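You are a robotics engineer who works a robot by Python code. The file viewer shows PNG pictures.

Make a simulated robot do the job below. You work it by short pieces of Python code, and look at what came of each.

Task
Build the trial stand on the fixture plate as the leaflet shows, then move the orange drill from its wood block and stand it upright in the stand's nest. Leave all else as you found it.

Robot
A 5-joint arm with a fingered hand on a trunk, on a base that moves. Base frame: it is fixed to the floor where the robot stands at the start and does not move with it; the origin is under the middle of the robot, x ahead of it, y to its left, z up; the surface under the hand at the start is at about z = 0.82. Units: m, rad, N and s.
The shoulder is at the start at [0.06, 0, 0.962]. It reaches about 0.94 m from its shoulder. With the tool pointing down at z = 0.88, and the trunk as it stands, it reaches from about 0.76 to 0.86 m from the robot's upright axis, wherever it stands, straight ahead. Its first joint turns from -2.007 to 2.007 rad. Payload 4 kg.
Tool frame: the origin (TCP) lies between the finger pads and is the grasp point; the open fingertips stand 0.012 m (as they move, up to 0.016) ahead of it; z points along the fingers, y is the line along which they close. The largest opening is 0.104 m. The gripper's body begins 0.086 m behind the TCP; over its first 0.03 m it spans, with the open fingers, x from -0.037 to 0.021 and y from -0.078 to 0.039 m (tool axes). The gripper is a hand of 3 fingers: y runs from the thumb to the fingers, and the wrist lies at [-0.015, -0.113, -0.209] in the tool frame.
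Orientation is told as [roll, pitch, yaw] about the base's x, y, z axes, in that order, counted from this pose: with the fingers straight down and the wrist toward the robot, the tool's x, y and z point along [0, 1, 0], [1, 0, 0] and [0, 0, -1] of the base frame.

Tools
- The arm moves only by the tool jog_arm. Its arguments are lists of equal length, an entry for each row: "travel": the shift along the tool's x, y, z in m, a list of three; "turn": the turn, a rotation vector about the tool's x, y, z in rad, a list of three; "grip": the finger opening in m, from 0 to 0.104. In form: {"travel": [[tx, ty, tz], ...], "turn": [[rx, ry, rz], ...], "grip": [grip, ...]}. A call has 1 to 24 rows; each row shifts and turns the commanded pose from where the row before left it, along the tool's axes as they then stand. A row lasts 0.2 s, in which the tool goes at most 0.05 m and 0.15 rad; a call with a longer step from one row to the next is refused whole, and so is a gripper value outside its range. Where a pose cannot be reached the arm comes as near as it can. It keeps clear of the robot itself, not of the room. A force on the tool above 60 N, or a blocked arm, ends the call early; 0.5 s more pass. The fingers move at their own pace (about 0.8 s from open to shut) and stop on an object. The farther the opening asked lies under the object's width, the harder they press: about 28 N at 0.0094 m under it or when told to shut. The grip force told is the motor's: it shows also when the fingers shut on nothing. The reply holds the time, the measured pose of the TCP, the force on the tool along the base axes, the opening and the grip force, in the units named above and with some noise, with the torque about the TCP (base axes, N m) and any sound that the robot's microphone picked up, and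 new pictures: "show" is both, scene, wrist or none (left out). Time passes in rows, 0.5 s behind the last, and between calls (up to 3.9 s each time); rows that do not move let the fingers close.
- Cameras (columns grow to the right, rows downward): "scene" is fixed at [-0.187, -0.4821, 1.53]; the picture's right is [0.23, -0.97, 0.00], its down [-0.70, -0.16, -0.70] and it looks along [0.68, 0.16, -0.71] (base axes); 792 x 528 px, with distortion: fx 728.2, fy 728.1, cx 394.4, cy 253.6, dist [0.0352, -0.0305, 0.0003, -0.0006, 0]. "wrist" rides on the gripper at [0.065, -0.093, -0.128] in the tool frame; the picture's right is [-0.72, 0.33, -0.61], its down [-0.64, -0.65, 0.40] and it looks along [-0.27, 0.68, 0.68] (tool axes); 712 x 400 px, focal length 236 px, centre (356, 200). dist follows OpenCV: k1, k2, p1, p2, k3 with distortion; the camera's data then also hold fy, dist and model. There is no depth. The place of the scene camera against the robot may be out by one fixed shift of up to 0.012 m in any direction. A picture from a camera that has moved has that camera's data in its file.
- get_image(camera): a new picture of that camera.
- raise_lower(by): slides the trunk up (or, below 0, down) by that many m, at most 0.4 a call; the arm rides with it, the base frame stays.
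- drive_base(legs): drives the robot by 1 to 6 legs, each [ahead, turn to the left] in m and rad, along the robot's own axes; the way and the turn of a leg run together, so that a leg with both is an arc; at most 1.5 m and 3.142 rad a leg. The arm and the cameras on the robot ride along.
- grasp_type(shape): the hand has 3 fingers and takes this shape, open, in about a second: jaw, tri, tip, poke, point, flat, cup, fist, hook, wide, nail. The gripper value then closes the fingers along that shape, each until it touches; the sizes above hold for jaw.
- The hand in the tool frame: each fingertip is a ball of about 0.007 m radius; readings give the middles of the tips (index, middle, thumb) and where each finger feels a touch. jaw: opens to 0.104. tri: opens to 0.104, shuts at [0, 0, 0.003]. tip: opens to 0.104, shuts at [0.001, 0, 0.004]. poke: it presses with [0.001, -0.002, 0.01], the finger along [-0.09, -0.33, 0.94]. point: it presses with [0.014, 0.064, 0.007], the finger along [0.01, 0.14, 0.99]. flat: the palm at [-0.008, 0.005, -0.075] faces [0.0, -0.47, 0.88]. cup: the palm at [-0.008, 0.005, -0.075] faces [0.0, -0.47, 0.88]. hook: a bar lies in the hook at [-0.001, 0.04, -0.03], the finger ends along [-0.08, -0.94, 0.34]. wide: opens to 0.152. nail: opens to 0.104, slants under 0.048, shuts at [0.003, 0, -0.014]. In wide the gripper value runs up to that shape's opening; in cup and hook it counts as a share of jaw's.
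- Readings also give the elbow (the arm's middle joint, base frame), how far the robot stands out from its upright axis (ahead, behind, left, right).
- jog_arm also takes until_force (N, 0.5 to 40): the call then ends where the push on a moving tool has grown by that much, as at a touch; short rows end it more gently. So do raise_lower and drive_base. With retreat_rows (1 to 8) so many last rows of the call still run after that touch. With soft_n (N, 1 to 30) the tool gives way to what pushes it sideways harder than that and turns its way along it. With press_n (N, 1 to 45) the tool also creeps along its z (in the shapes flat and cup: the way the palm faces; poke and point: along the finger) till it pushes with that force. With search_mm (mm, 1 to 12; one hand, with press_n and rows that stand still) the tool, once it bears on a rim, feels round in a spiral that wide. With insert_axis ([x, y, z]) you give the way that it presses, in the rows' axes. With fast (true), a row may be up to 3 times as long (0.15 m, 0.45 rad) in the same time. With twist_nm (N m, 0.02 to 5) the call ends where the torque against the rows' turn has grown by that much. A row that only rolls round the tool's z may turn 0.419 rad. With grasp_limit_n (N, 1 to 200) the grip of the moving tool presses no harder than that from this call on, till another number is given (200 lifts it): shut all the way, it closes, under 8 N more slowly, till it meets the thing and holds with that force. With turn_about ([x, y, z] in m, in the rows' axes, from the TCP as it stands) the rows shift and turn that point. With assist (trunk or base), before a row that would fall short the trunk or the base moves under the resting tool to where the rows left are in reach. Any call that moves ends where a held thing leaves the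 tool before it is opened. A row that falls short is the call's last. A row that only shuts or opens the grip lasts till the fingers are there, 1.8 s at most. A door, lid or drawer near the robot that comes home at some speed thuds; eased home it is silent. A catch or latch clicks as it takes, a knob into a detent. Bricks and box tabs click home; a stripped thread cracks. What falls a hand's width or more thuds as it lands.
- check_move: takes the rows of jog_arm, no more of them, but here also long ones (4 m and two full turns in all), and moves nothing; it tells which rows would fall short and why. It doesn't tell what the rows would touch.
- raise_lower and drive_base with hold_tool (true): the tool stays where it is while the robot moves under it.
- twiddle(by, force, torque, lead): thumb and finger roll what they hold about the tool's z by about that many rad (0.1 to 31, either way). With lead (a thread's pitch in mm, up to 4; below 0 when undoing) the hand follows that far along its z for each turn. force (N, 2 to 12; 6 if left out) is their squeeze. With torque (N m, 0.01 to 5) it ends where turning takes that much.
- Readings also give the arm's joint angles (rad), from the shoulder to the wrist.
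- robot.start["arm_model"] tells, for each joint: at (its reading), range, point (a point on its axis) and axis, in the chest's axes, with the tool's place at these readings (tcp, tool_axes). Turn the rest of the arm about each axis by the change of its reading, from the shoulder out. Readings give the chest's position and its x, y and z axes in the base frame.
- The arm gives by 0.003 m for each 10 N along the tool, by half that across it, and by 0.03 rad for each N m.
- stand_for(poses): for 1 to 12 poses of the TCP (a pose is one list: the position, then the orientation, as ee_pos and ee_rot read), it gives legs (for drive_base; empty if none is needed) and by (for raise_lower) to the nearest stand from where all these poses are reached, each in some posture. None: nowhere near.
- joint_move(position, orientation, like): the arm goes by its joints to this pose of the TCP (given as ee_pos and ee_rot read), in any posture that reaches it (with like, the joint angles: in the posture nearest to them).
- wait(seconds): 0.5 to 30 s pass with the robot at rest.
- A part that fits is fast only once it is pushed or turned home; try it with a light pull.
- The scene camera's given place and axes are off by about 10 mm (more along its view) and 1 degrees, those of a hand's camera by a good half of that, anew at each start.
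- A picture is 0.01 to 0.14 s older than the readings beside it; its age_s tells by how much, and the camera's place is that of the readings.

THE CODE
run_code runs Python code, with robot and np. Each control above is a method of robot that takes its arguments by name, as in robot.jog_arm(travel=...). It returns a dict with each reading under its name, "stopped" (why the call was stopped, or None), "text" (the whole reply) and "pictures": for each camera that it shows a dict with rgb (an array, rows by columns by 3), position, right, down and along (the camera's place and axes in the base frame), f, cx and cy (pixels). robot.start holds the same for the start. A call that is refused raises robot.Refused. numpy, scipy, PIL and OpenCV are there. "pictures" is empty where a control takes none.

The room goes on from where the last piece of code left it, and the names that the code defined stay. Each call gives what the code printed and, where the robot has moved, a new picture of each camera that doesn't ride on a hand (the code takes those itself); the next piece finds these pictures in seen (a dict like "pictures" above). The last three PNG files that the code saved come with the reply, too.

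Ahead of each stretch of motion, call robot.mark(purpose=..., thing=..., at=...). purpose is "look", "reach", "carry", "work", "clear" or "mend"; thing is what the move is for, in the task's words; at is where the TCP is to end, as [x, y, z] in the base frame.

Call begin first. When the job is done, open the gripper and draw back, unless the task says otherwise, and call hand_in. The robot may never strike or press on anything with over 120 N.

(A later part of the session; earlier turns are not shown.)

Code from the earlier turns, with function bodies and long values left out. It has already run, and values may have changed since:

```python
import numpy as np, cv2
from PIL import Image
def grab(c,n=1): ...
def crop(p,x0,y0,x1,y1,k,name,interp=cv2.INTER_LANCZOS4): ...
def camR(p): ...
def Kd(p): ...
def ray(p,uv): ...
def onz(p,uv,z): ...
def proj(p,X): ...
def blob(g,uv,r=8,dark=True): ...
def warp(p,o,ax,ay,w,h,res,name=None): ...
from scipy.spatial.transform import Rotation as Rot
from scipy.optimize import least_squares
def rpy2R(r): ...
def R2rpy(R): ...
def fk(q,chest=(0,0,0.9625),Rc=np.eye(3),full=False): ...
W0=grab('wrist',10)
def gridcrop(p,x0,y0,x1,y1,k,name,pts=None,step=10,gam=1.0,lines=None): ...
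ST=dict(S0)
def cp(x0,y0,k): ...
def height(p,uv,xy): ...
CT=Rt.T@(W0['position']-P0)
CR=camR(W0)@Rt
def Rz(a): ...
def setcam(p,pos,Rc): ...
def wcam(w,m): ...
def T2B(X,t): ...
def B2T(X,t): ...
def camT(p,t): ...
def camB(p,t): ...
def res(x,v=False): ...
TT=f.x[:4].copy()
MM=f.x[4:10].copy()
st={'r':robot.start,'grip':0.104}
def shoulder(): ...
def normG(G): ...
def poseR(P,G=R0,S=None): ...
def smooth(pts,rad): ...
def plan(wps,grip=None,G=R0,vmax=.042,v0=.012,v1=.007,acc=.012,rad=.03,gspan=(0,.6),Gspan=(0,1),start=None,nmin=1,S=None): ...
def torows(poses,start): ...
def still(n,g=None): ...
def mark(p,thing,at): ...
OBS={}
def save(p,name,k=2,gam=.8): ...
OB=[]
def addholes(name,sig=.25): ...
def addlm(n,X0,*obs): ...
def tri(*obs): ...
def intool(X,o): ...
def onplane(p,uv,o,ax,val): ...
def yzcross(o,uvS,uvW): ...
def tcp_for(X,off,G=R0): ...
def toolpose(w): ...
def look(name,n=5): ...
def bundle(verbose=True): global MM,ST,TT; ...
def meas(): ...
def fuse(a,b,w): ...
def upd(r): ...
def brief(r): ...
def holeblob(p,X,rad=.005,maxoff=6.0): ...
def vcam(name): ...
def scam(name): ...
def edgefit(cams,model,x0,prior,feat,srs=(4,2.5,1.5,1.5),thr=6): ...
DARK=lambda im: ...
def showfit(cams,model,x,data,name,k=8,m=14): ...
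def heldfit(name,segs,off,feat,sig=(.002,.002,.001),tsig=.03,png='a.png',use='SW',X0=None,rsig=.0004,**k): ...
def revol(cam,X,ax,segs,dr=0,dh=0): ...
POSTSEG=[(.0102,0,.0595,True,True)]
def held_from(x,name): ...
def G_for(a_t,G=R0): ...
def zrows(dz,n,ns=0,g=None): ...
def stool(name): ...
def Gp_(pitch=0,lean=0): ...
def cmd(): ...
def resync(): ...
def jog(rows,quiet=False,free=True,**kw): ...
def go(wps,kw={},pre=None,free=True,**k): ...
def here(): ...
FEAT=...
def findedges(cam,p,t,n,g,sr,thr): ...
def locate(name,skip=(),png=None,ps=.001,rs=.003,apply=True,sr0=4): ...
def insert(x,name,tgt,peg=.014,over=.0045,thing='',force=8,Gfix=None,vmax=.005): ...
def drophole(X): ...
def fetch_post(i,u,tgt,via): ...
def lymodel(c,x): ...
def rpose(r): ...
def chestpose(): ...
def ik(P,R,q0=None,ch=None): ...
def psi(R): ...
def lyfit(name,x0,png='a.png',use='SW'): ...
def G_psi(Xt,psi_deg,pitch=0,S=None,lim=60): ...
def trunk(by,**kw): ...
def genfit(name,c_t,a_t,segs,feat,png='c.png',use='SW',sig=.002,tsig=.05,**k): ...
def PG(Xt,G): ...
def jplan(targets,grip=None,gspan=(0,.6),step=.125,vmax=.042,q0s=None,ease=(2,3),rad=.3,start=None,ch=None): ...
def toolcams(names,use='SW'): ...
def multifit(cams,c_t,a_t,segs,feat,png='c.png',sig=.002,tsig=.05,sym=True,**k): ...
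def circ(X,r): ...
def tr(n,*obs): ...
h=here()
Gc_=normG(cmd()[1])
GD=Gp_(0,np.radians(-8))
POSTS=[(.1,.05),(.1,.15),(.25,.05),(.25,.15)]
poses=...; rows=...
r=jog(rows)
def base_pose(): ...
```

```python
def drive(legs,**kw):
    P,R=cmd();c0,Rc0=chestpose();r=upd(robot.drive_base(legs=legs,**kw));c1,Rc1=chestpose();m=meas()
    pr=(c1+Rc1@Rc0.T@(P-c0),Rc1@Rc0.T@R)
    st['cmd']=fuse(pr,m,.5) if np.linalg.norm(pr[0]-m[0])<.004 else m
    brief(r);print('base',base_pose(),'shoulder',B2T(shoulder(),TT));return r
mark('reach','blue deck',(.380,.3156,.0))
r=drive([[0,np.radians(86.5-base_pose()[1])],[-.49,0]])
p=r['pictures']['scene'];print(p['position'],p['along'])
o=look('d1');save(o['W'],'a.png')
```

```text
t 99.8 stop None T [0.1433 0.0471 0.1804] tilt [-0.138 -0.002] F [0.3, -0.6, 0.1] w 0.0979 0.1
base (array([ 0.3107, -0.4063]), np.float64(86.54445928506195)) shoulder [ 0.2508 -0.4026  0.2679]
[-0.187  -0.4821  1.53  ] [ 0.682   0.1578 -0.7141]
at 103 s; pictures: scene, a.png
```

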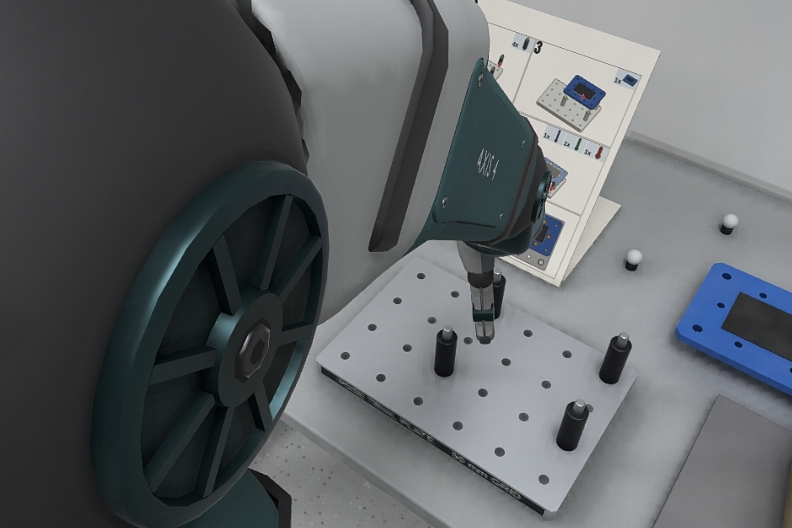

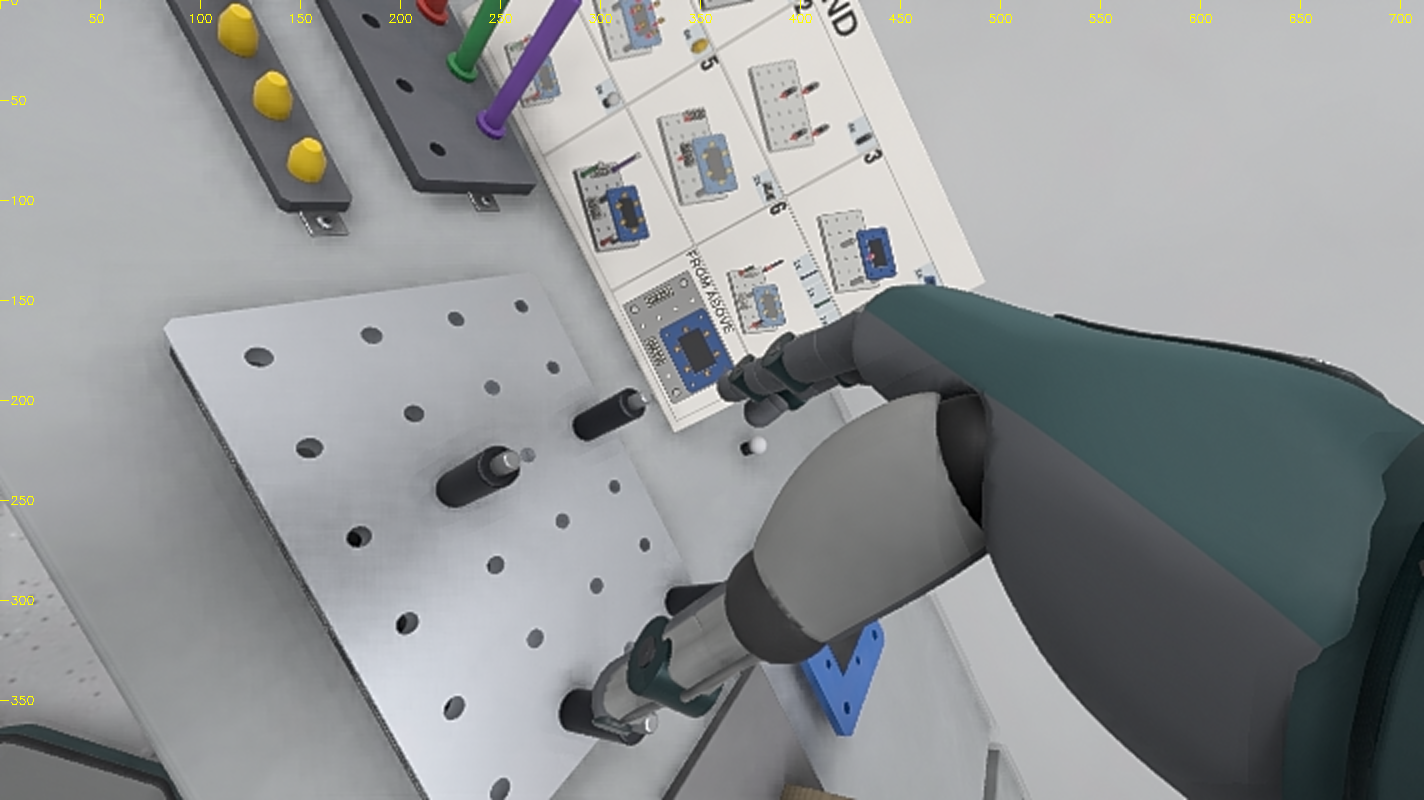

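```python
locate('d1',ps=.005,rs=.01,apply=False,sr0=6,png='a.png');print(st['r']['elbow'],B2T(st['r']['elbow'],TT),ST['position'],st['r']['robot x, y, heading'])
```

```text
locate d1 dT mm [ 1.2 -0.9  0.2] rot [ 0.0011 -0.0027 -0.0013] edges 441 / 531 holes 21 0.11 TCP [0.1445 0.0461 0.1806]
[-0.1297, -0.3918, 1.4431] [ 0.2364 -0.343   0.5993] [ 0.3264 -0.3623  0.6703] [-0.2167, -0.4349, 1.113]
at 103 s; pictures: a.png
```

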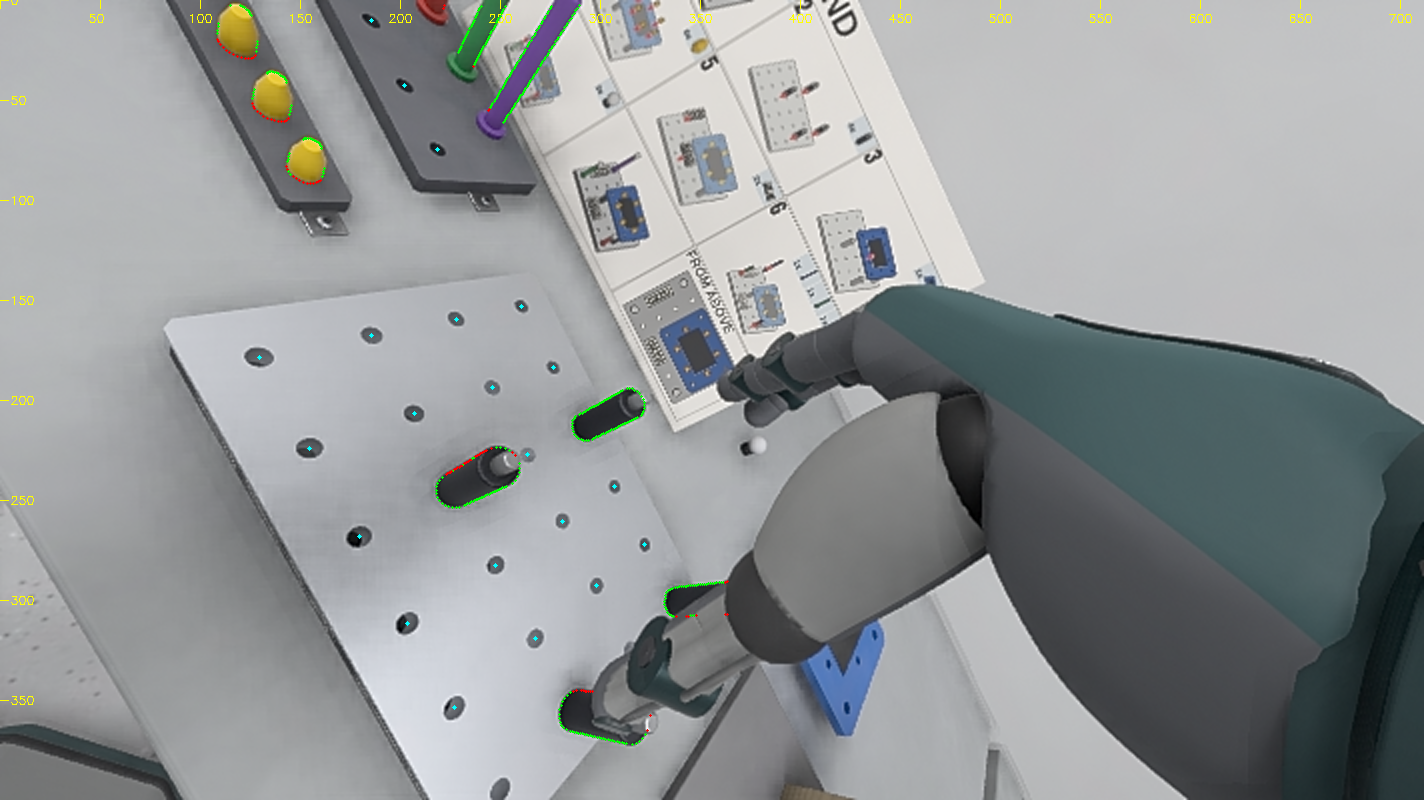

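```python
def addholes(name,sig=.25):
    w=vcam(name)[0];n=0
    for j in range(4):
        for i in range(6):
            b=holeblob(w,np.array([i*.05,j*.05,0]),maxoff=2)
            if b is not None and np.linalg.norm(b[0]-proj(w,[i*.05,j*.05,0]))<1: OB.append((name,'W',(i,j),b[0],sig));n+=1
    return n
OB[:]=[x for x in OB if x[0] not in('p4e','p4f','p4g','p4h')]
print([addholes(n) for n in('d0','d1','k6','k10','k11','k13','q0c','p3c','k7')])
bundle()
locate('d1',ps=.001,rs=.003)
DECK=np.array([.3803,.3156,.0085])
r=upd(robot.grasp_type(shape='wide'));st['grip']=.152;brief(r);print(r['fingertips'])
```

```text
[20, 18, 6, 13, 4, 8, 9, 10, 7]
TT [ 0.2783 -0.3055  0.8434 -1.9663] MM [ 0.0002  0.0053  0.0047 -0.0125 -0.0069  0.0105] rms 0.44
sd [0.0002 0.0003 0.0003 0.0007 0.0002 0.0003 0.0003 0.0008 0.0007 0.0008]
('start', 'S') 43 rms 0.07 
('p4a', 'W') 21 rms 0.2 [ 0.0002  0.0001 -0.0002 -0.0001 -0.0005  0.0008]
('start', 'W') 8 rms 0.1 [-0.      0.      0.0001 -0.0001 -0.0003 -0.0001]
('p4b', 'W') 13 rms 0.33 [-0.0003 -0.0001 -0.0006 -0.0002  0.0003 -0.0006]
('p4d', 'W') 5 rms 0.08 [ 0.0003 -0.0001 -0.0006 -0.0003 -0.0002 -0.0004]
('p4c', 'W') 5 rms 0.07 [ 0.0004  0.0002 -0.0002  0.0002 -0.0004  0.0006]
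('d0', 'W') 20 rms 0.08 [-0.      0.0004  0.0006  0.0007 -0.0007 -0.0005]
('d1', 'W') 18 rms 0.07 [-0.0005 -0.0003  0.0002 -0.0003  0.0004 -0.0012]
('k6', 'W') 6 rms 0.07 [-0.0001 -0.0003  0.0005 -0.0008  0.0001 -0.0001]
('k10', 'W') 13 rms 0.08 [ 0.      0.0006 -0.0005  0.0005 -0.0002 -0.0006]
('k11', 'W') 4 rms 0.07 [-0.0003 -0.0005  0.0002 -0.0001  0.     -0.    ]
('k13', 'W') 8 rms 0.12 [ 0.      0.0005  0.0001  0.0005 -0.0002  0.0002]
('q0c', 'W') 9 rms 0.08 [-0.0002 -0.0001 -0.0004 -0.0002  0.     -0.0007]
('p3c', 'W') 10 rms 0.1 [0.0001 0.0002 0.0002 0.0001 0.0004 0.0023]
('k7', 'W') 7 rms 0.14 [ 0.0003 -0.0004  0.0004 -0.0003  0.0001  0.0019]
tips [[-0.1, -0.2], [0.6, -0.1], [0.0, 0.2], [-0.5, -0.2], [0.4, -0.5], [1.5, -2.4], [0.5, -0.3], [0.1, -0.1], [-0.1, -1.6], [-0.2, 0.4], [-0.2, 0.7], [1.5, -0.3]]
locate d1 dT mm [ 0.8 -0.6 -0. ] rot [ 0.0006 -0.0018 -0.0015] edges 437 / 530 holes 21 0.1 TCP [0.1446 0.0463 0.1809]
t 105.8 stop None T [0.1447 0.0463 0.1813] tilt [-0.138 -0.002] F [-0.6, 0.0, 0.1] w 0.1502 0.0
[[0.0058, 0.082, -0.0134], [-0.0114, 0.0819, -0.0122], [0.0034, -0.0824, -0.0142]]
at 106 s; pictures: scene
```

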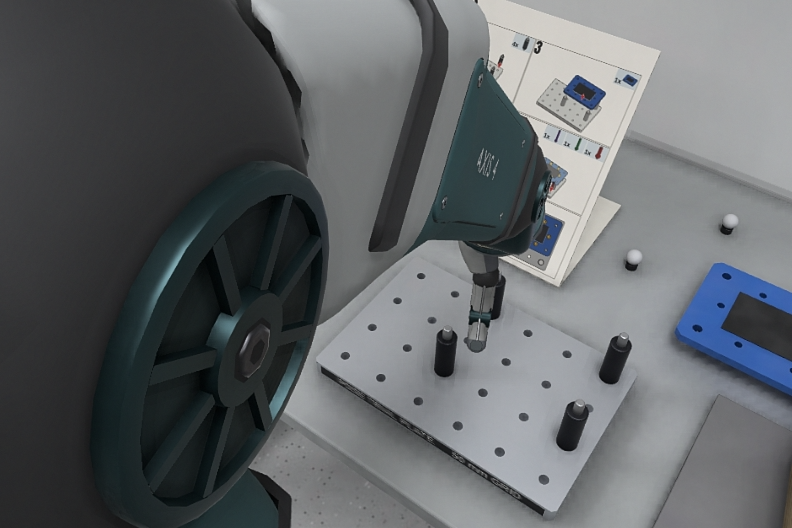

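```python
Xg=np.array([DECK[0],DECK[1],.003]);GD,ph=G_psi(Xg,0,0);WP=np.array([.002,0,-.009])
g=tcp_for(Xg,WP,GD);GD,ph=G_psi(g,0,0);g=tcp_for(Xg,WP,GD);print(g,ph)
rows,poses=plan([(.33,.26,.14),(g[0],g[1],.09),g+[0,0,.035]],start=cmd(),G=GD,rad=[.1,.04],grip=.149,gspan=(0,.01))
print(robot.check_move(**rows)['text']);q,e=ik(*PG(g,GD));print(q,e,[B2T(p,TT).round(3).tolist() for p in fk(q,*chestpose(),True)[2]])
r=jog(rows);print(r['fingertips'])
o=look('d2');save(o['W'],'a.png');gridcrop(o['S'],640,150,792,400,5,'b.png',gam=.7);
```

```text
[ 0.3836  0.3156 -0.0056] -8.3448809597707
every row is in reach
fingertips at the last pose, as now bent (base frame): [[0.501, -0.806, 0.886], [0.495, -0.821, 0.886], [0.347, -0.746, 0.887]]
[ 1.7004  1.0758  0.      1.1726  0.      0.2334 -0.2392] 2.2135941327006073e-05 [[0.252, -0.403, 0.169], [0.252, -0.403, 0.269], [0.269, -0.315, 0.317], [0.311, -0.092, 0.397], [0.333, 0.018, 0.355], [0.368, 0.202, 0.204], [0.376, 0.244, 0.148]]
t 109.0 stop None T [0.3833 0.3155 0.0289] tilt [-0.146  0.001] F [-0.7, -0.2, -0.1] w 0.1498 0.0
    meas-plan [-0.4 -0.1 -0.7] [0.001 0.002 0.001]
[[0.0059, 0.0814, -0.0129], [-0.0114, 0.0819, -0.0122], [-0.0001, -0.0825, -0.0146]]
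at 109 s; pictures: scene, a.png, b.png
```

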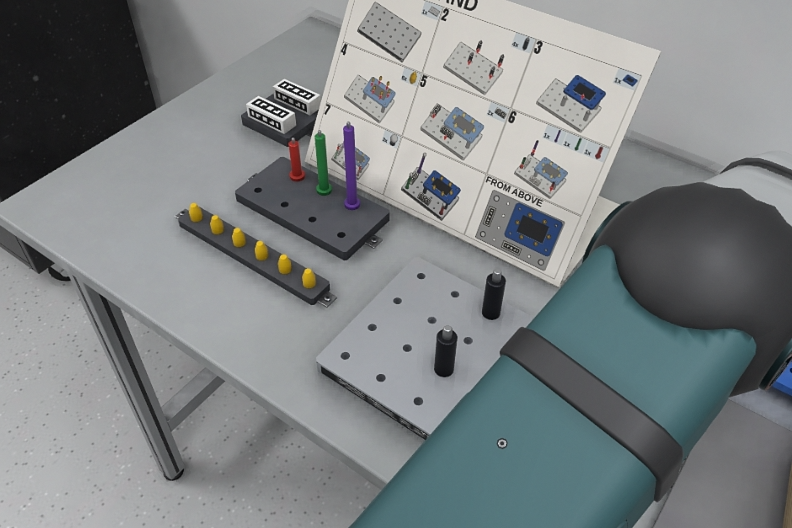

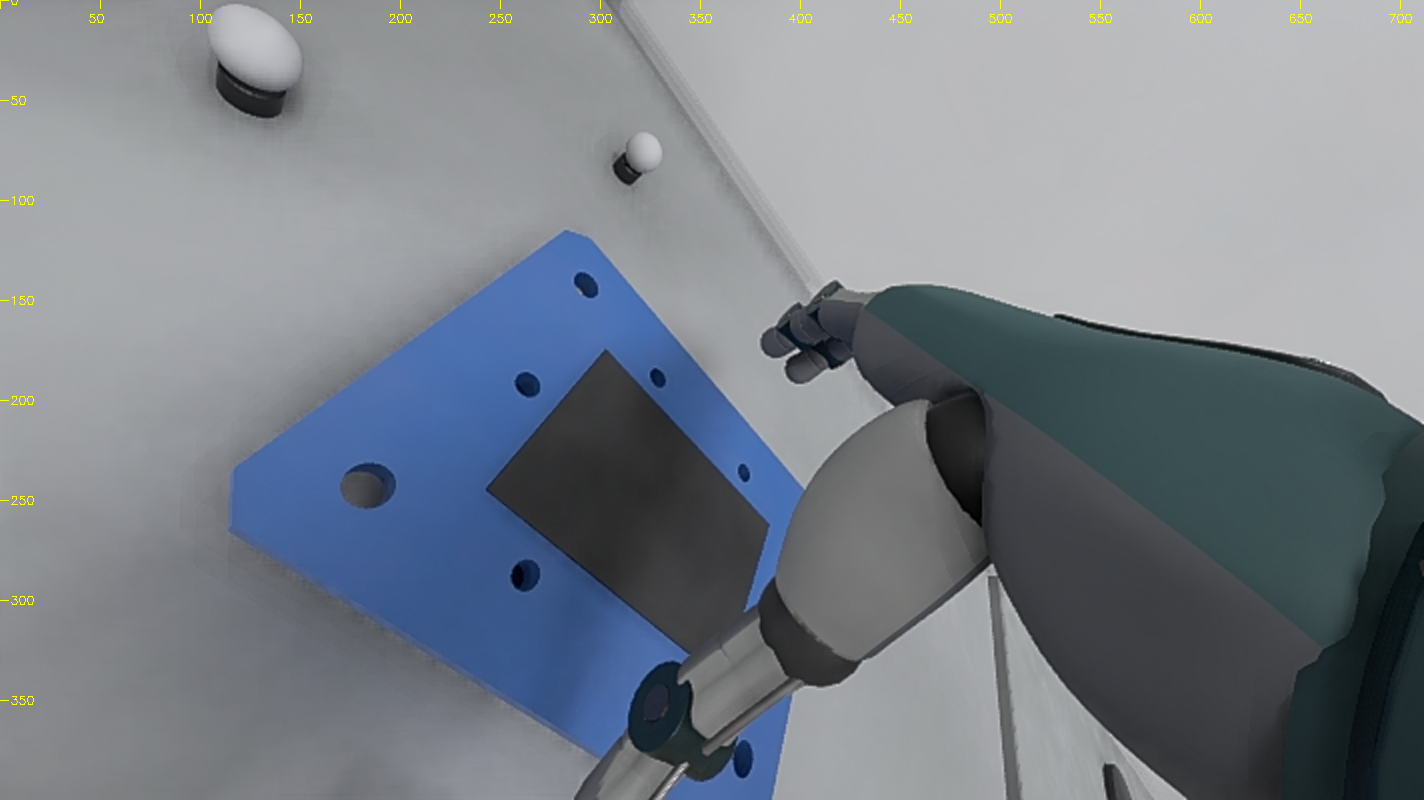

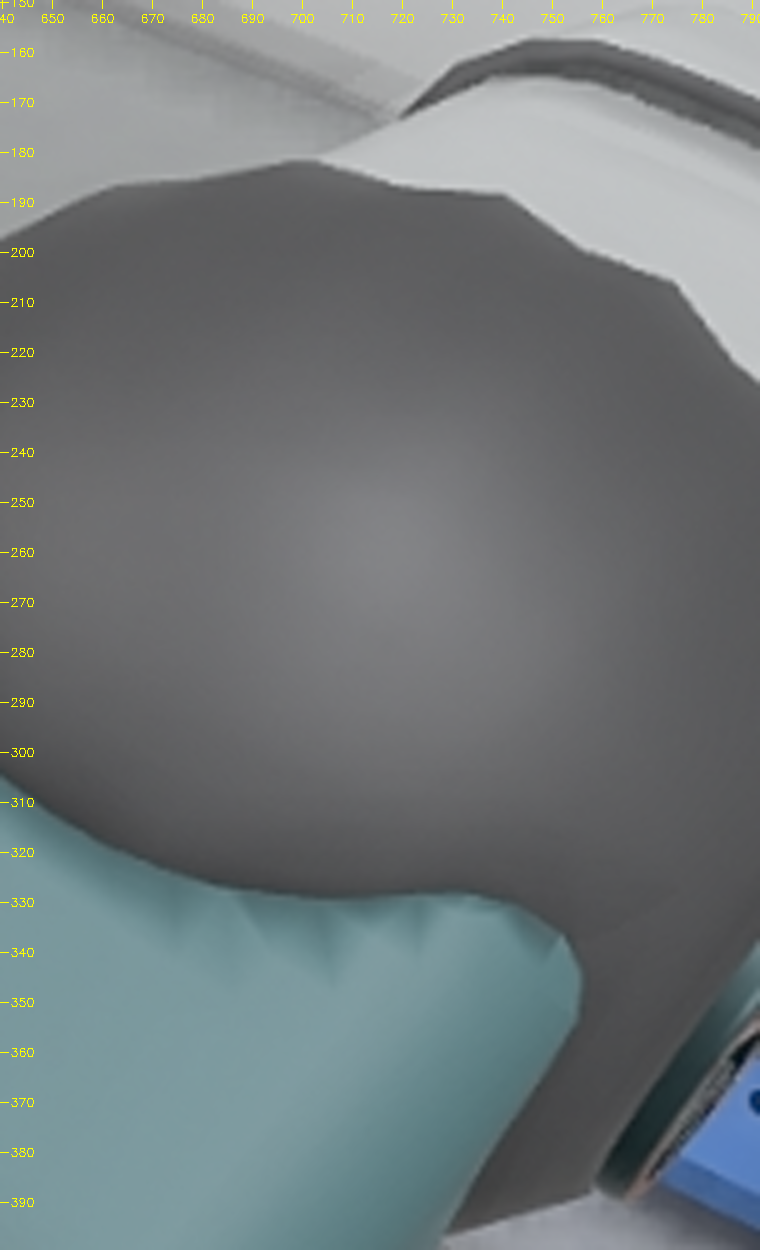

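```python
DH=[(sx*.075,sy*.05,.0055) for sx in(-1,1) for sy in(-1,1)];DY=[(-.065,0),(-.03,.045),(.03,.045),(.065,0),(.03,-.045),(-.03,-.045)]
def deckpts(c=None):
    P=[];T_=[];N=[];a=np.linspace(0,2*np.pi,20,endpoint=False)
    for x,y,r in DH+[(x,y,.0044) for x,y in DY]:
        n=np.c_[np.cos(a),np.sin(a),0*a];P+=list(np.array([x,y,0])+r*n);N+=list(n);T_+=list(np.c_[-np.sin(a),np.cos(a),0*a])
    return np.array(P),np.array(T_),np.array(N)
def rectpts(hx,hy,z,mx,n=14):
    P=[];T_=[];N=[]
    for s in(-1,1):
        for t in np.linspace(-hx+mx,hx-mx,n): P.append((t,s*hy,z));T_.append((1,0,0));N.append((0,s,0))
        for t in np.linspace(-hy+mx,hy-mx,n): P.append((s*hx,t,z));T_.append((0,1,0));N.append((s,0,0))
    return np.array(P),np.array(T_,float),np.array(N,float)
def rigidfit(cams,parts,X0,Rm0,ps=.003,rs=.02,png='a.png',srs=(5,3,1.5,1.5),zoom=None):
    """parts: list of (fn(cam,X,R)->(P,T,N) in the object frame, feature)"""
    x=np.zeros(6);X0=np.array(X0,float)
    def pose(x): return X0+x[:3],Rot.from_rotvec(x[3:]).as_matrix()@Rm0
    gs={}
    for sr in srs:
        X,R=pose(x);data=[]
        for ci,c in enumerate(cams):
            for fn,ft in parts:
                if (ci,ft) not in gs: gs[ci,ft]=FEAT[ft](c['rgb'])
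                p,t,n=fn(c,X,R)
                if len(p)==0: continue
                ok,e,nn=findedges(c,X+p@R.T,t@R.T,n@R.T,gs[ci,ft],sr,6);data.append((c,p[ok],e[ok],nn[ok]))
        def res(x):
            X,R=pose(x);return np.concatenate([((proj(c,X+p@R.T)-e)*nn).sum(1)/.4 for c,p,e,nn in data if len(p)]+[x[:3]/ps,x[3:]/rs])
        f=least_squares(res,x,loss='cauchy',x_scale=.001,max_nfev=25);x=f.x
    X,R=pose(x);ims=[]
    for c in cams:
        us=[(proj(c,X+p@R.T),e,nn) for cc_,p,e,nn in data if cc_ is c and len(p)]
        if not us: continue
        U=np.vstack([u[0] for u in us]);H,W_=c['rgb'].shape[:2];lo_=np.clip(U.min(0)-15,0,None).astype(int);hi_=np.minimum(U.max(0)+15,[W_,H]).astype(int)
        k=zoom or int(np.clip(800/(hi_-lo_).max(),2,8));im=gridcrop(c,lo_[0],lo_[1],hi_[0],hi_[1],k,None,gam=.7,step=20)
        for u,e,nn in us:
            for a,b,n in zip(u,e,nn): cv2.circle(im,tuple(np.round((a-lo_+.5)*k-.5).astype(int).tolist()),1 if k<4 else 2,(0,255,0) if abs((a-b)@n)<.6 else (255,0,0),-1)
        ims.append(im)
    H=max(i.shape[0] for i in ims);Image.fromarray(np.hstack([np.pad(i,((0,H-i.shape[0]),(0,4),(0,0))) for i in ims])).save(png)
    print('rigid',X,'rot',Rot.from_matrix(R).as_rotvec(),'inl',int((np.abs(f.fun[:-6])<1.5).sum()),'/',len(f.fun)-6,'sd',np.sqrt(np.diag(np.linalg.inv(f.jac.T@f.jac))));return X,R
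FEAT['dblue']=lambda im:-im[...,2]
def farsides(c,X,R):
    p,t,n=rectpts(.095,.07,0,.012);k=((c['position']-X-p@R.T)*(n@R.T)).sum(1)<0
    p=p.copy();p[~k,2]=-.011;return p,t,n
DECKP=[(lambda c,X,R:deckpts(),'dblue'),(farsides,'blue'),(lambda c,X,R:rectpts(.0545,.0345,.001,.003),'dblue')]
Xd,Rd=rigidfit([vcam('d2')[0]],DECKP,DECK,np.eye(3))
Xd2,Rd2=rigidfit([scam('start'),vcam('p4d')[0],vcam('d0')[0]],DECKP,DECK,np.eye(3),png='b.png',srs=(2,1.5,1.5))
```

```text
rigid [0.3807 0.3149 0.0089] rot [-0.0038  0.0034  0.0001] inl 216 / 247 sd [0.     0.0001 0.0001 0.0014 0.0014 0.0007]
rigid [0.3802 0.3154 0.0087] rot [-0.0008  0.0014 -0.0005] inl 731 / 762 sd [0.0001 0.0001 0.0001 0.0013 0.0012 0.0013]
at 109 s; pictures: a.png
```

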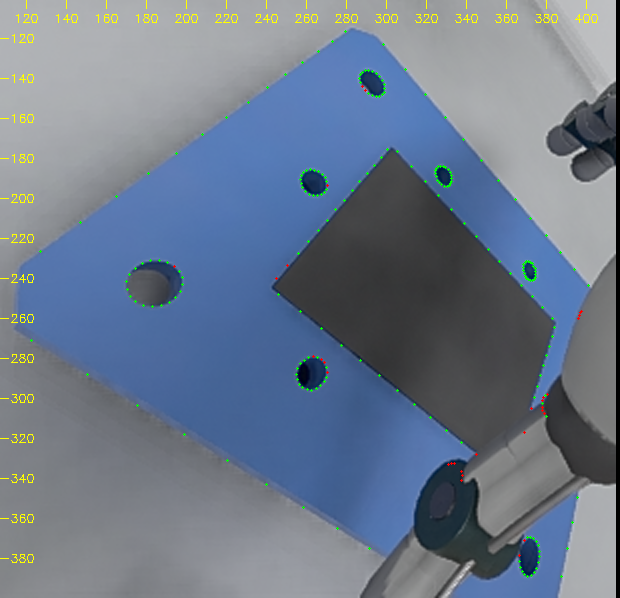

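```python
WP=np.array([-.0005,-.0002,-.0098]);Xg=np.array([Xd[0],Xd[1],Xd[2]-.0058]);g=tcp_for(Xg,WP,GD);print(g)
r=go([g+[0,0,.018],g],G=GD,rad=.008,vmax=.014,v1=.004,kw=dict(until_force=4))
assert not r['stopped']
r=jog(still(2,0.122),free=False,grasp_limit_n=30);print(r['fingertips'])
o=look('d3');Xd,Rd=rigidfit([vcam('d3')[0]],DECKP,Xd,np.eye(3));P,R=vcam('d3')[1]
print([ (B2T(P+R@np.array(f_),TT)-Xd).round(4) for f_ in r['fingertips']])
```

```text
[ 0.3816  0.3151 -0.0067]
t 111.0 stop None T [ 0.3808  0.3153 -0.0063] tilt [-0.145  0.002] F [-0.5, 0.4, 1.8] w 0.1499 0.0
    touch: [-, -, [0.0006, -0.0701, -0.0145]]
    meas-plan [-1.3  0.3  0.6] [0.003 0.003 0.001]
t 112.1 stop None T [ 0.3809  0.3145 -0.0049] tilt [-0.144  0.008] F [-0.8, 2.0, 5.1] w 0.1393 4.9
    mean force: [-0.3, 0.37, 3.15]
    touch: [[0.007, 0.0693, -0.0159], [-0.0107, 0.0687, -0.0059], [0.0007, -0.0704, -0.0114]]
    meas-plan [-0.2 -0.7  1.5] [ 0.004  0.005 -0.001]
[[0.0059, 0.0763, -0.0088], [-0.0113, 0.0751, -0.0061], [-0.0001, -0.08, -0.0117]]
rigid [0.3804 0.3134 0.0086] rot [0.0066 0.0027 0.0027] inl 192 / 208 sd [0.     0.0001 0.0001 0.0012 0.0011 0.0008]
[array([-0.0068,  0.0774, -0.0062]), array([ 0.0106,  0.0763, -0.0064]), array([-0.0009, -0.0788, -0.0013])]
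at 112 s; pictures: scene, a.png
```

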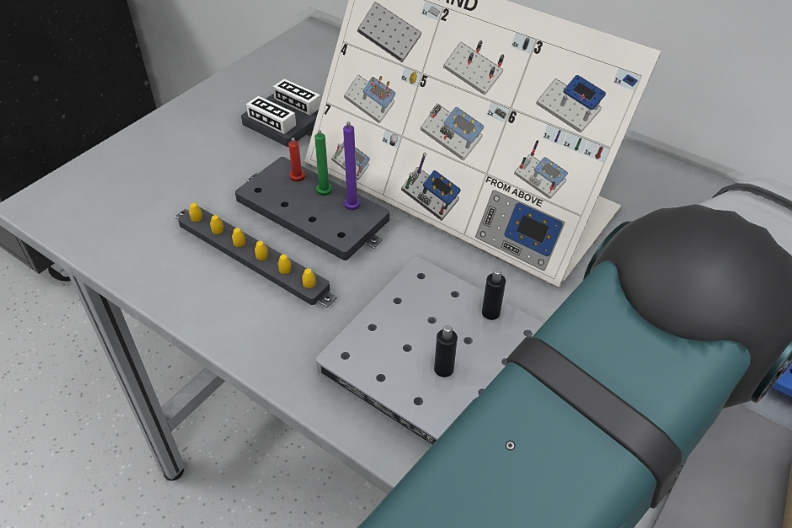

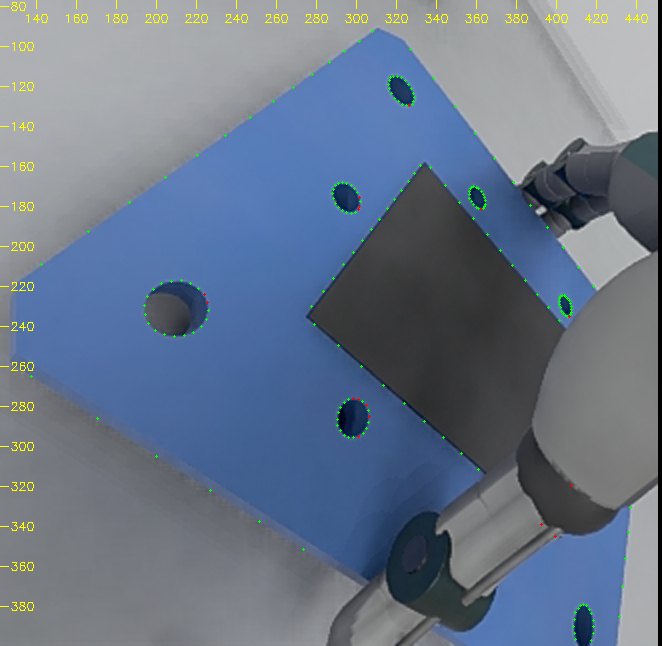

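```python
print(r['text'])
ims=[gridcrop(OBS[n]['W'],270,280,430,400,5,None,gam=.7) for n in('d1','d2','d3')]
Image.fromarray(np.vstack([np.hstack(ims[:2]),np.hstack([ims[2],gridcrop(OBS['k7']['W'],270,240,430,360,5,None,gam=.7)])])).save('a.png')
gridcrop(OBS['d3']['W'],360,125,460,215,10,'b.png',gam=.7);
```

```text
time_s: 112.1
ee_pos: [0.422, -0.7775, 0.8377]
ee_rot: [-0.143, 0.008, -0.393]
wrist_force: [-0.8, 2.0, 5.1]
mean force: [-0.3, 0.37, 3.15]
ft_torque: [0.12, 0.32, 0.0]
gripper_width: 0.1393
grip_force: 4.9
shape: wide
fingertips: [[0.0059, 0.0763, -0.0088], [-0.0113, 0.0751, -0.0061], [-0.0001, -0.08, -0.0117]]
touch: [[0.007, 0.0693, -0.0159], [-0.0107, 0.0687, -0.0059], [0.0007, -0.0704, -0.0114]]
joint angles: [1.698, 1.073, 0.0, 1.171, 0.0, 0.246, -0.239]
elbow: [0.0741, -0.5581, 1.2417]
joints allow a turn about the tool's z of: [0.0, 0.0]
trunk travel left (down, up): [-0.624, 0.366]
robot x, y, heading: [-0.2166, -0.4348, 1.113]
stands out: [0.286, 0.286, 0.326, 0.814]
chest position: [-0.2171, -0.4361, 1.1118]
chest axes: [[0.4406, 0.8977, -0.0001], [-0.8977, 0.4406, -0.0003], [-0.0002, 0.0002, 1.0]]
at 112 s; pictures: a.png, b.png
```

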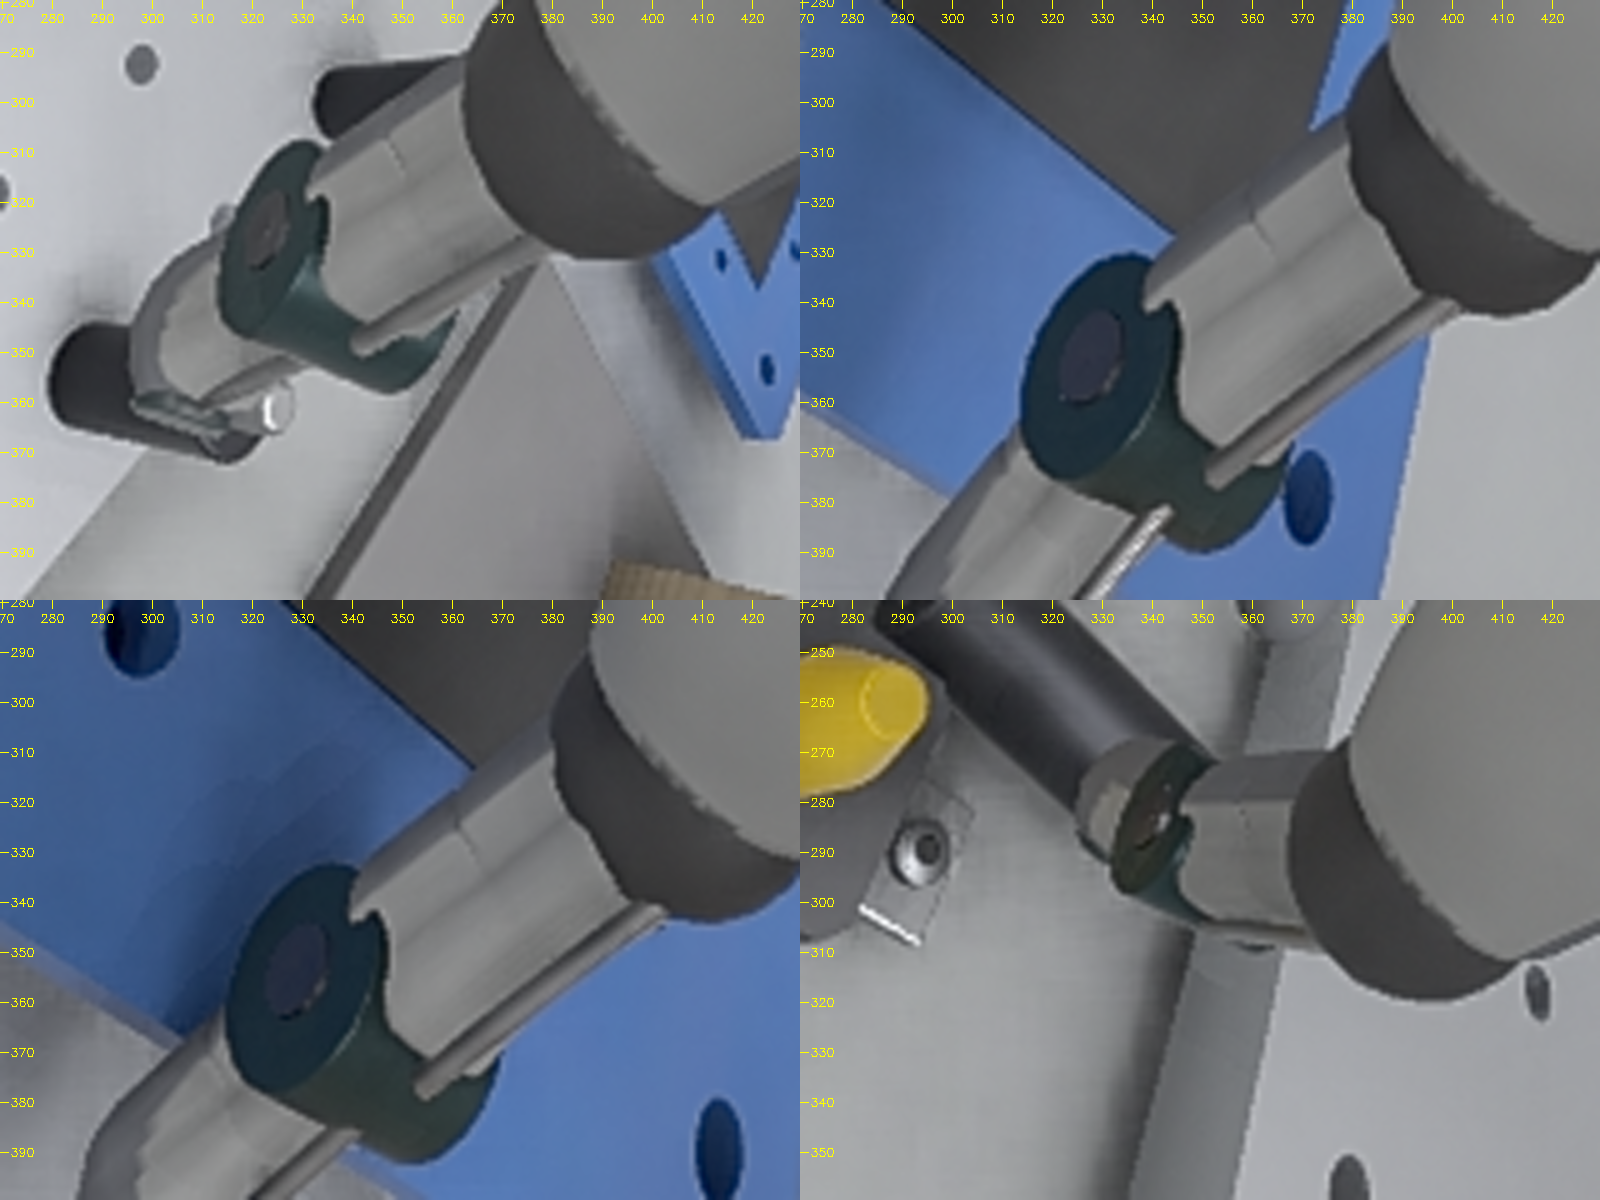

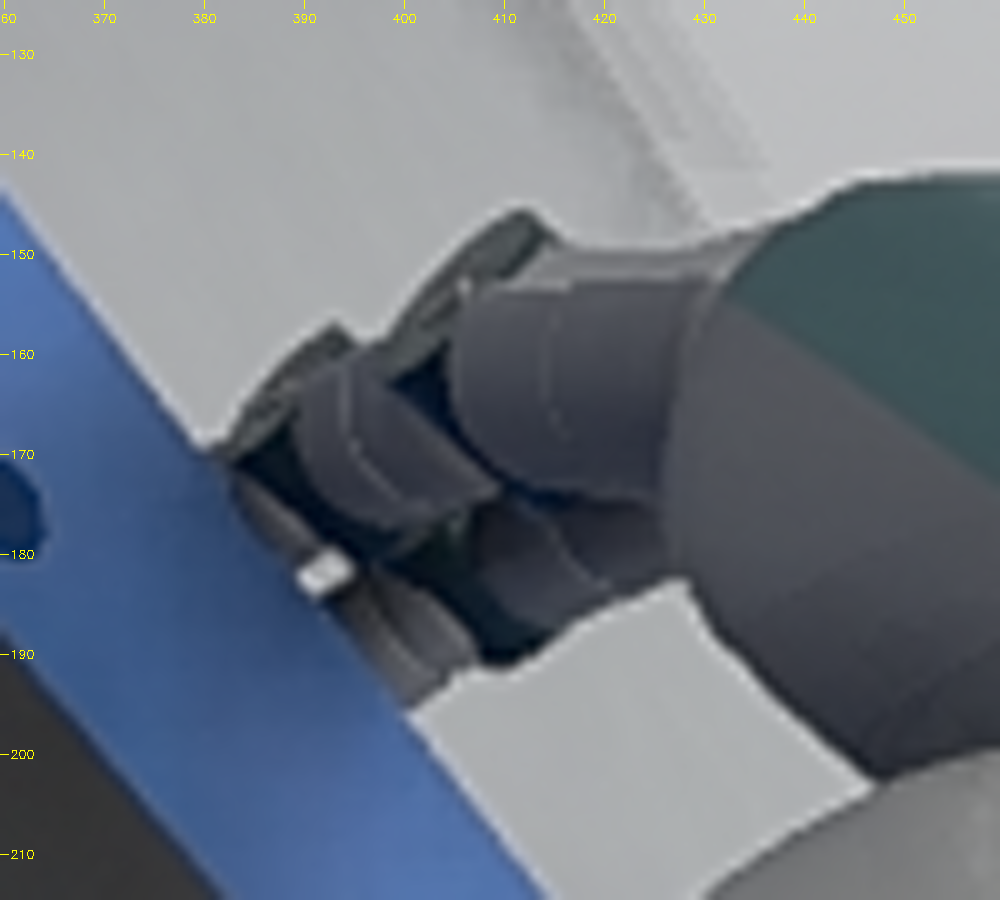

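```python
WC=setcam(W0,CT+MM[:3],Rot.from_rotvec(MM[3:]).as_matrix()@CR)
def wx(uv,xv):
    v=ray(WC,uv)[0];o_=WC['position'];return o_+v*(xv-o_[0])/v[0]
for n,uv in [('start',(323,321)),('d1',(323,325.3)),('d2',(327.7,350.8)),('d3',(328.6,353.7)),('k7',(339.5,283))]:
    tp_=np.array(OBS[n]['r']['fingertips'][2]);s_=''
    for xv in(.008,.010,.012):
        J=wx(uv,xv);d=tp_-J;s_+=' | %s len %.4f ang %.0f'%(J[1:].round(4),np.hypot(*d[1:]),np.degrees(np.arctan2(-d[1],d[2])))
    print(n,tp_,s_)
for n,uv in [('idx DIP',(388,164)),('idx PIP',(405,154.5))]: print(n,[wx(uv,xv).round(4) for xv in(.012,.014,.016,.018)])
```

```text
start [-0.0002 -0.0589  0.0018]  | [-0.0525 -0.0154] len 0.0184 ang 21 | [-0.0537 -0.0192] len 0.0217 ang 14 | [-0.055  -0.0231] len 0.0252 ang 9
d1 [ 0.0002 -0.059   0.0025]  | [-0.0546 -0.0171] len 0.0201 ang 13 | [-0.0558 -0.0209] len 0.0236 ang 8 | [-0.057  -0.0247] len 0.0272 ang 4
d2 [-0.0001 -0.0825 -0.0146]  | [-0.0654 -0.0293] len 0.0225 ang 49 | [-0.0662 -0.0326] len 0.0243 ang 42 | [-0.067 -0.036] len 0.0264 ang 36
d3 [-0.0001 -0.08   -0.0117]  | [-0.0664 -0.0307] len 0.0234 ang 36 | [-0.0672 -0.034 ] len 0.0257 ang 30 | [-0.068  -0.0373] len 0.0283 ang 25
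k7 [ 0.     -0.0215  0.0034]  | [-0.0319 -0.0158] len 0.0219 ang -28 | [-0.0339 -0.0196] len 0.0262 ang -28 | [-0.0359 -0.0235] len 0.0305 ang -28
idx DIP [array([ 0.012 ,  0.0783, -0.0205]), array([ 0.014 ,  0.072 , -0.0244]), array([ 0.016 ,  0.0657, -0.0283]), array([ 0.018 ,  0.0594, -0.0323])]
idx PIP [array([ 0.012 ,  0.0729, -0.0406]), array([ 0.014 ,  0.0668, -0.0438]), array([ 0.016 ,  0.0607, -0.047 ]), array([ 0.018 ,  0.0546, -0.0501])]
at 112 s; pictures: none, as the robot has not moved
```

```python
r=upd(robot.wait(seconds=.8));brief(r);print(r['fingertips'],r['ft_torque'])
```

```text
t 112.9 stop None T [ 0.3809  0.3148 -0.0046] tilt [-0.144  0.008] F [-0.1, 1.8, 4.1] w 0.1399 4.7
    mean force: [0.46, 1.44, 3.94]
    touch: [[0.0074, 0.0683, -0.016], [-0.0114, 0.0687, -0.0057], [0.0002, -0.0709, -0.0118]]
[[0.0062, 0.075, -0.0078], [-0.0113, 0.0751, -0.0061], [-0.0001, -0.08, -0.0117]] [0.1, 0.28, -0.06]
at 113 s; pictures: scene
```

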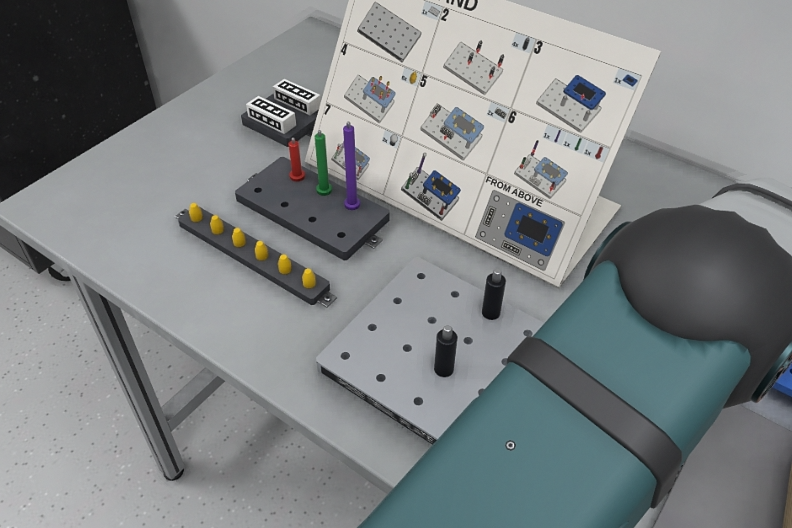

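```python
r=jog(zrows(.003,2,3,g=.118),free=False);print(r['fingertips'],r['ft_torque'])
o=look('d4');Xd4,Rd4=rigidfit([vcam('d4')[0]],DECKP,Xd,np.eye(3));P,R=vcam('d4')[1]
print([ (B2T(P+R@np.array(f_),TT)-Xd4).round(4) for f_ in r['fingertips']])
```

```text
t 113.9 stop None T [ 0.3815  0.3153 -0.0027] tilt [-0.144  0.007] F [-0.6, 0.7, 1.7] w 0.14 5.2
    mean force: [-0.6, 0.98, 1.78]
    touch: [[0.0077, 0.0679, -0.0148], [-0.011, 0.0698, -0.0058], [0.0003, -0.0717, -0.0106]]
    meas-plan [0.4 0.1 0.8] [ 0.003  0.004 -0.001]
[[0.0062, 0.075, -0.0078], [-0.0103, 0.0743, -0.0062], [-0.0001, -0.08, -0.0117]] [0.06, 0.19, -0.02]
rigid [0.3809 0.3136 0.0103] rot [0.0102 0.0023 0.002 ] inl 186 / 205 sd [0.     0.0001 0.0001 0.0014 0.0012 0.0008]
[array([-0.0069,  0.0767, -0.0066]), array([ 0.0097,  0.076 , -0.0058]), array([-0.0008, -0.0782, -0.0008])]
at 114 s; pictures: scene, a.png
```

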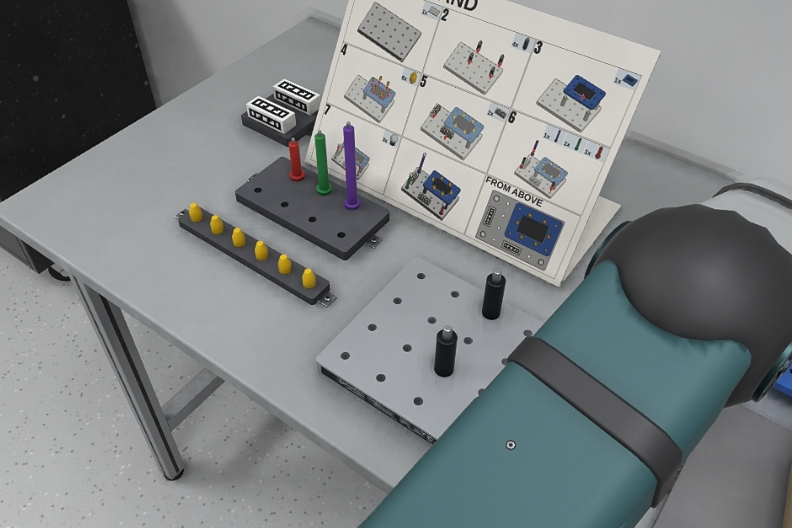

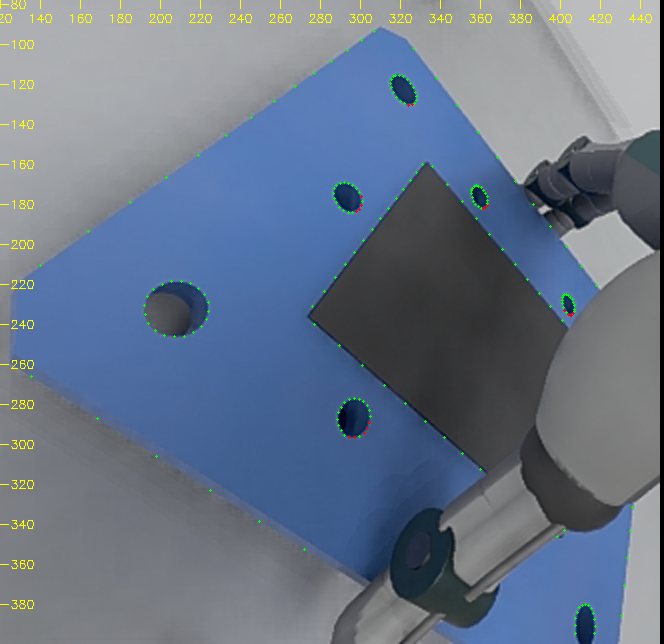

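```python
mark('mend','blue deck',here())
r=jog(zrows(-.002,1,0),free=False,quiet=True)
r=jog(still(1,.152),free=True)
o=look('d5');Xd,Rd=rigidfit([vcam('d5')[0]],DECKP,Xd,np.eye(3));P,R=vcam('d5')[1]
print([ (B2T(P+R@np.array(f_),TT)-Xd).round(4) for f_ in r['fingertips']])
WP=np.array([-.0005,.0035,-.0100]);Xg=np.array([Xd[0],Xd[1],Xd[2]-.0048]);g=tcp_for(Xg,WP,GD);print(g,here())
r=go([g],G=GD,nmin=2);print(r['fingertips'])
```

```text
t 116.2 stop None T [ 0.3815  0.3152 -0.0037] tilt [-0.144  0.009] F [0.4, -0.4, 0.3] w 0.152 0.0
    mean force: [0.24, 0.52, 0.79]
    meas-plan [ 0.6 -0.   2. ] [ 0.006  0.01  -0.   ]
rigid [0.3812 0.313  0.0088] rot [ 0.0003  0.002  -0.0009] inl 195 / 209 sd [0.     0.0001 0.0001 0.0012 0.0011 0.0008]
[array([-0.0081,  0.0844,  0.0003]), array([0.0094, 0.0853, 0.0027]), array([-0.0013, -0.0817,  0.0045])]
[ 0.3822  0.3095 -0.006 ] [ 0.3815  0.3152 -0.0039]
t 117.4 stop None T [ 0.382   0.31   -0.0067] tilt [-0.146 -0.   ] F [-0.1, 0.5, -0.8] w 0.1519 0.0
    meas-plan [-0.3  0.8 -1.1] [-0.001  0.     0.001]
[[0.0061, 0.0821, -0.0145], [-0.0111, 0.0836, -0.0137], [0.0003, -0.084, -0.0145]]
at 117 s; pictures: scene, a.png
```

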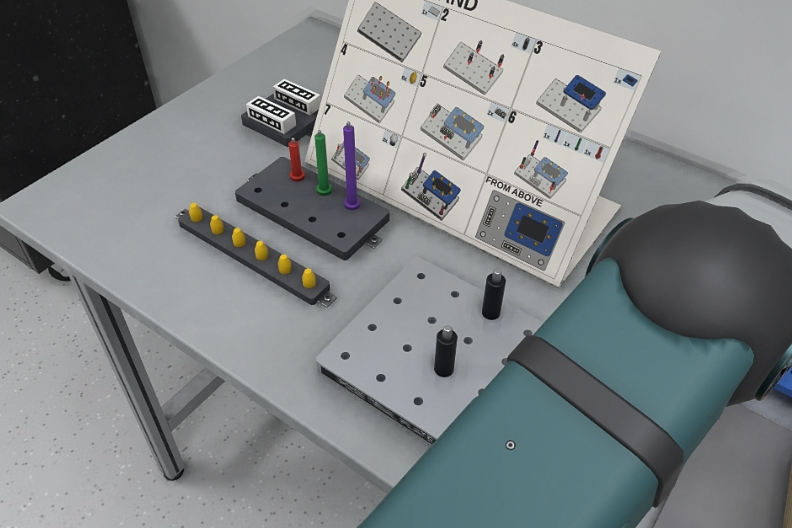

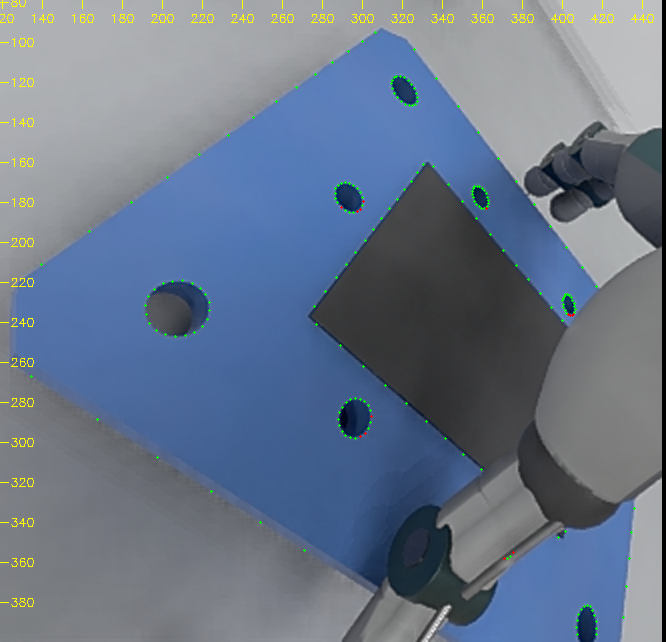

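```python
r=jog(still(3,0.120),free=False,grasp_limit_n=22);print(r['fingertips'],r['ft_torque'])
o=look('d6');Xd6,Rd6=rigidfit([vcam('d6')[0]],DECKP,Xd,np.eye(3));P,R=vcam('d6')[1]
print([ (B2T(P+R@np.array(f_),TT)-Xd6).round(4) for f_ in r['fingertips']])
gridcrop(o['W'],270,280,430,400,5,'b.png',gam=.7);
```

```text
t 118.7 stop None T [ 0.3836  0.3099 -0.0031] tilt [-0.147  0.004] F [1.4, 2.4, 8.0] w 0.1416 20.0
    mean force: [1.51, 0.41, 4.45]
    touch: [[0.0063, 0.0708, -0.0148], [-0.0112, 0.071, -0.0067], [0.0003, -0.0695, -0.0112]]
    meas-plan [1.6 0.1 3.4] [0.001 0.004 0.   ]
[[0.0071, 0.0771, -0.009], [-0.011, 0.0755, -0.0079], [-0.0002, -0.0766, -0.0093]] [0.15, 0.36, -0.07]
rigid [0.3831 0.3112 0.0092] rot [ 0.0152  0.0014 -0.0055] inl 198 / 217 sd [0.     0.0001 0.0001 0.0012 0.0012 0.0007]
[array([-0.0079,  0.0759, -0.0048]), array([ 0.0102,  0.0743, -0.0032]), array([-0.0005, -0.0778, -0.0028])]
at 119 s; pictures: scene, a.png, b.png
```

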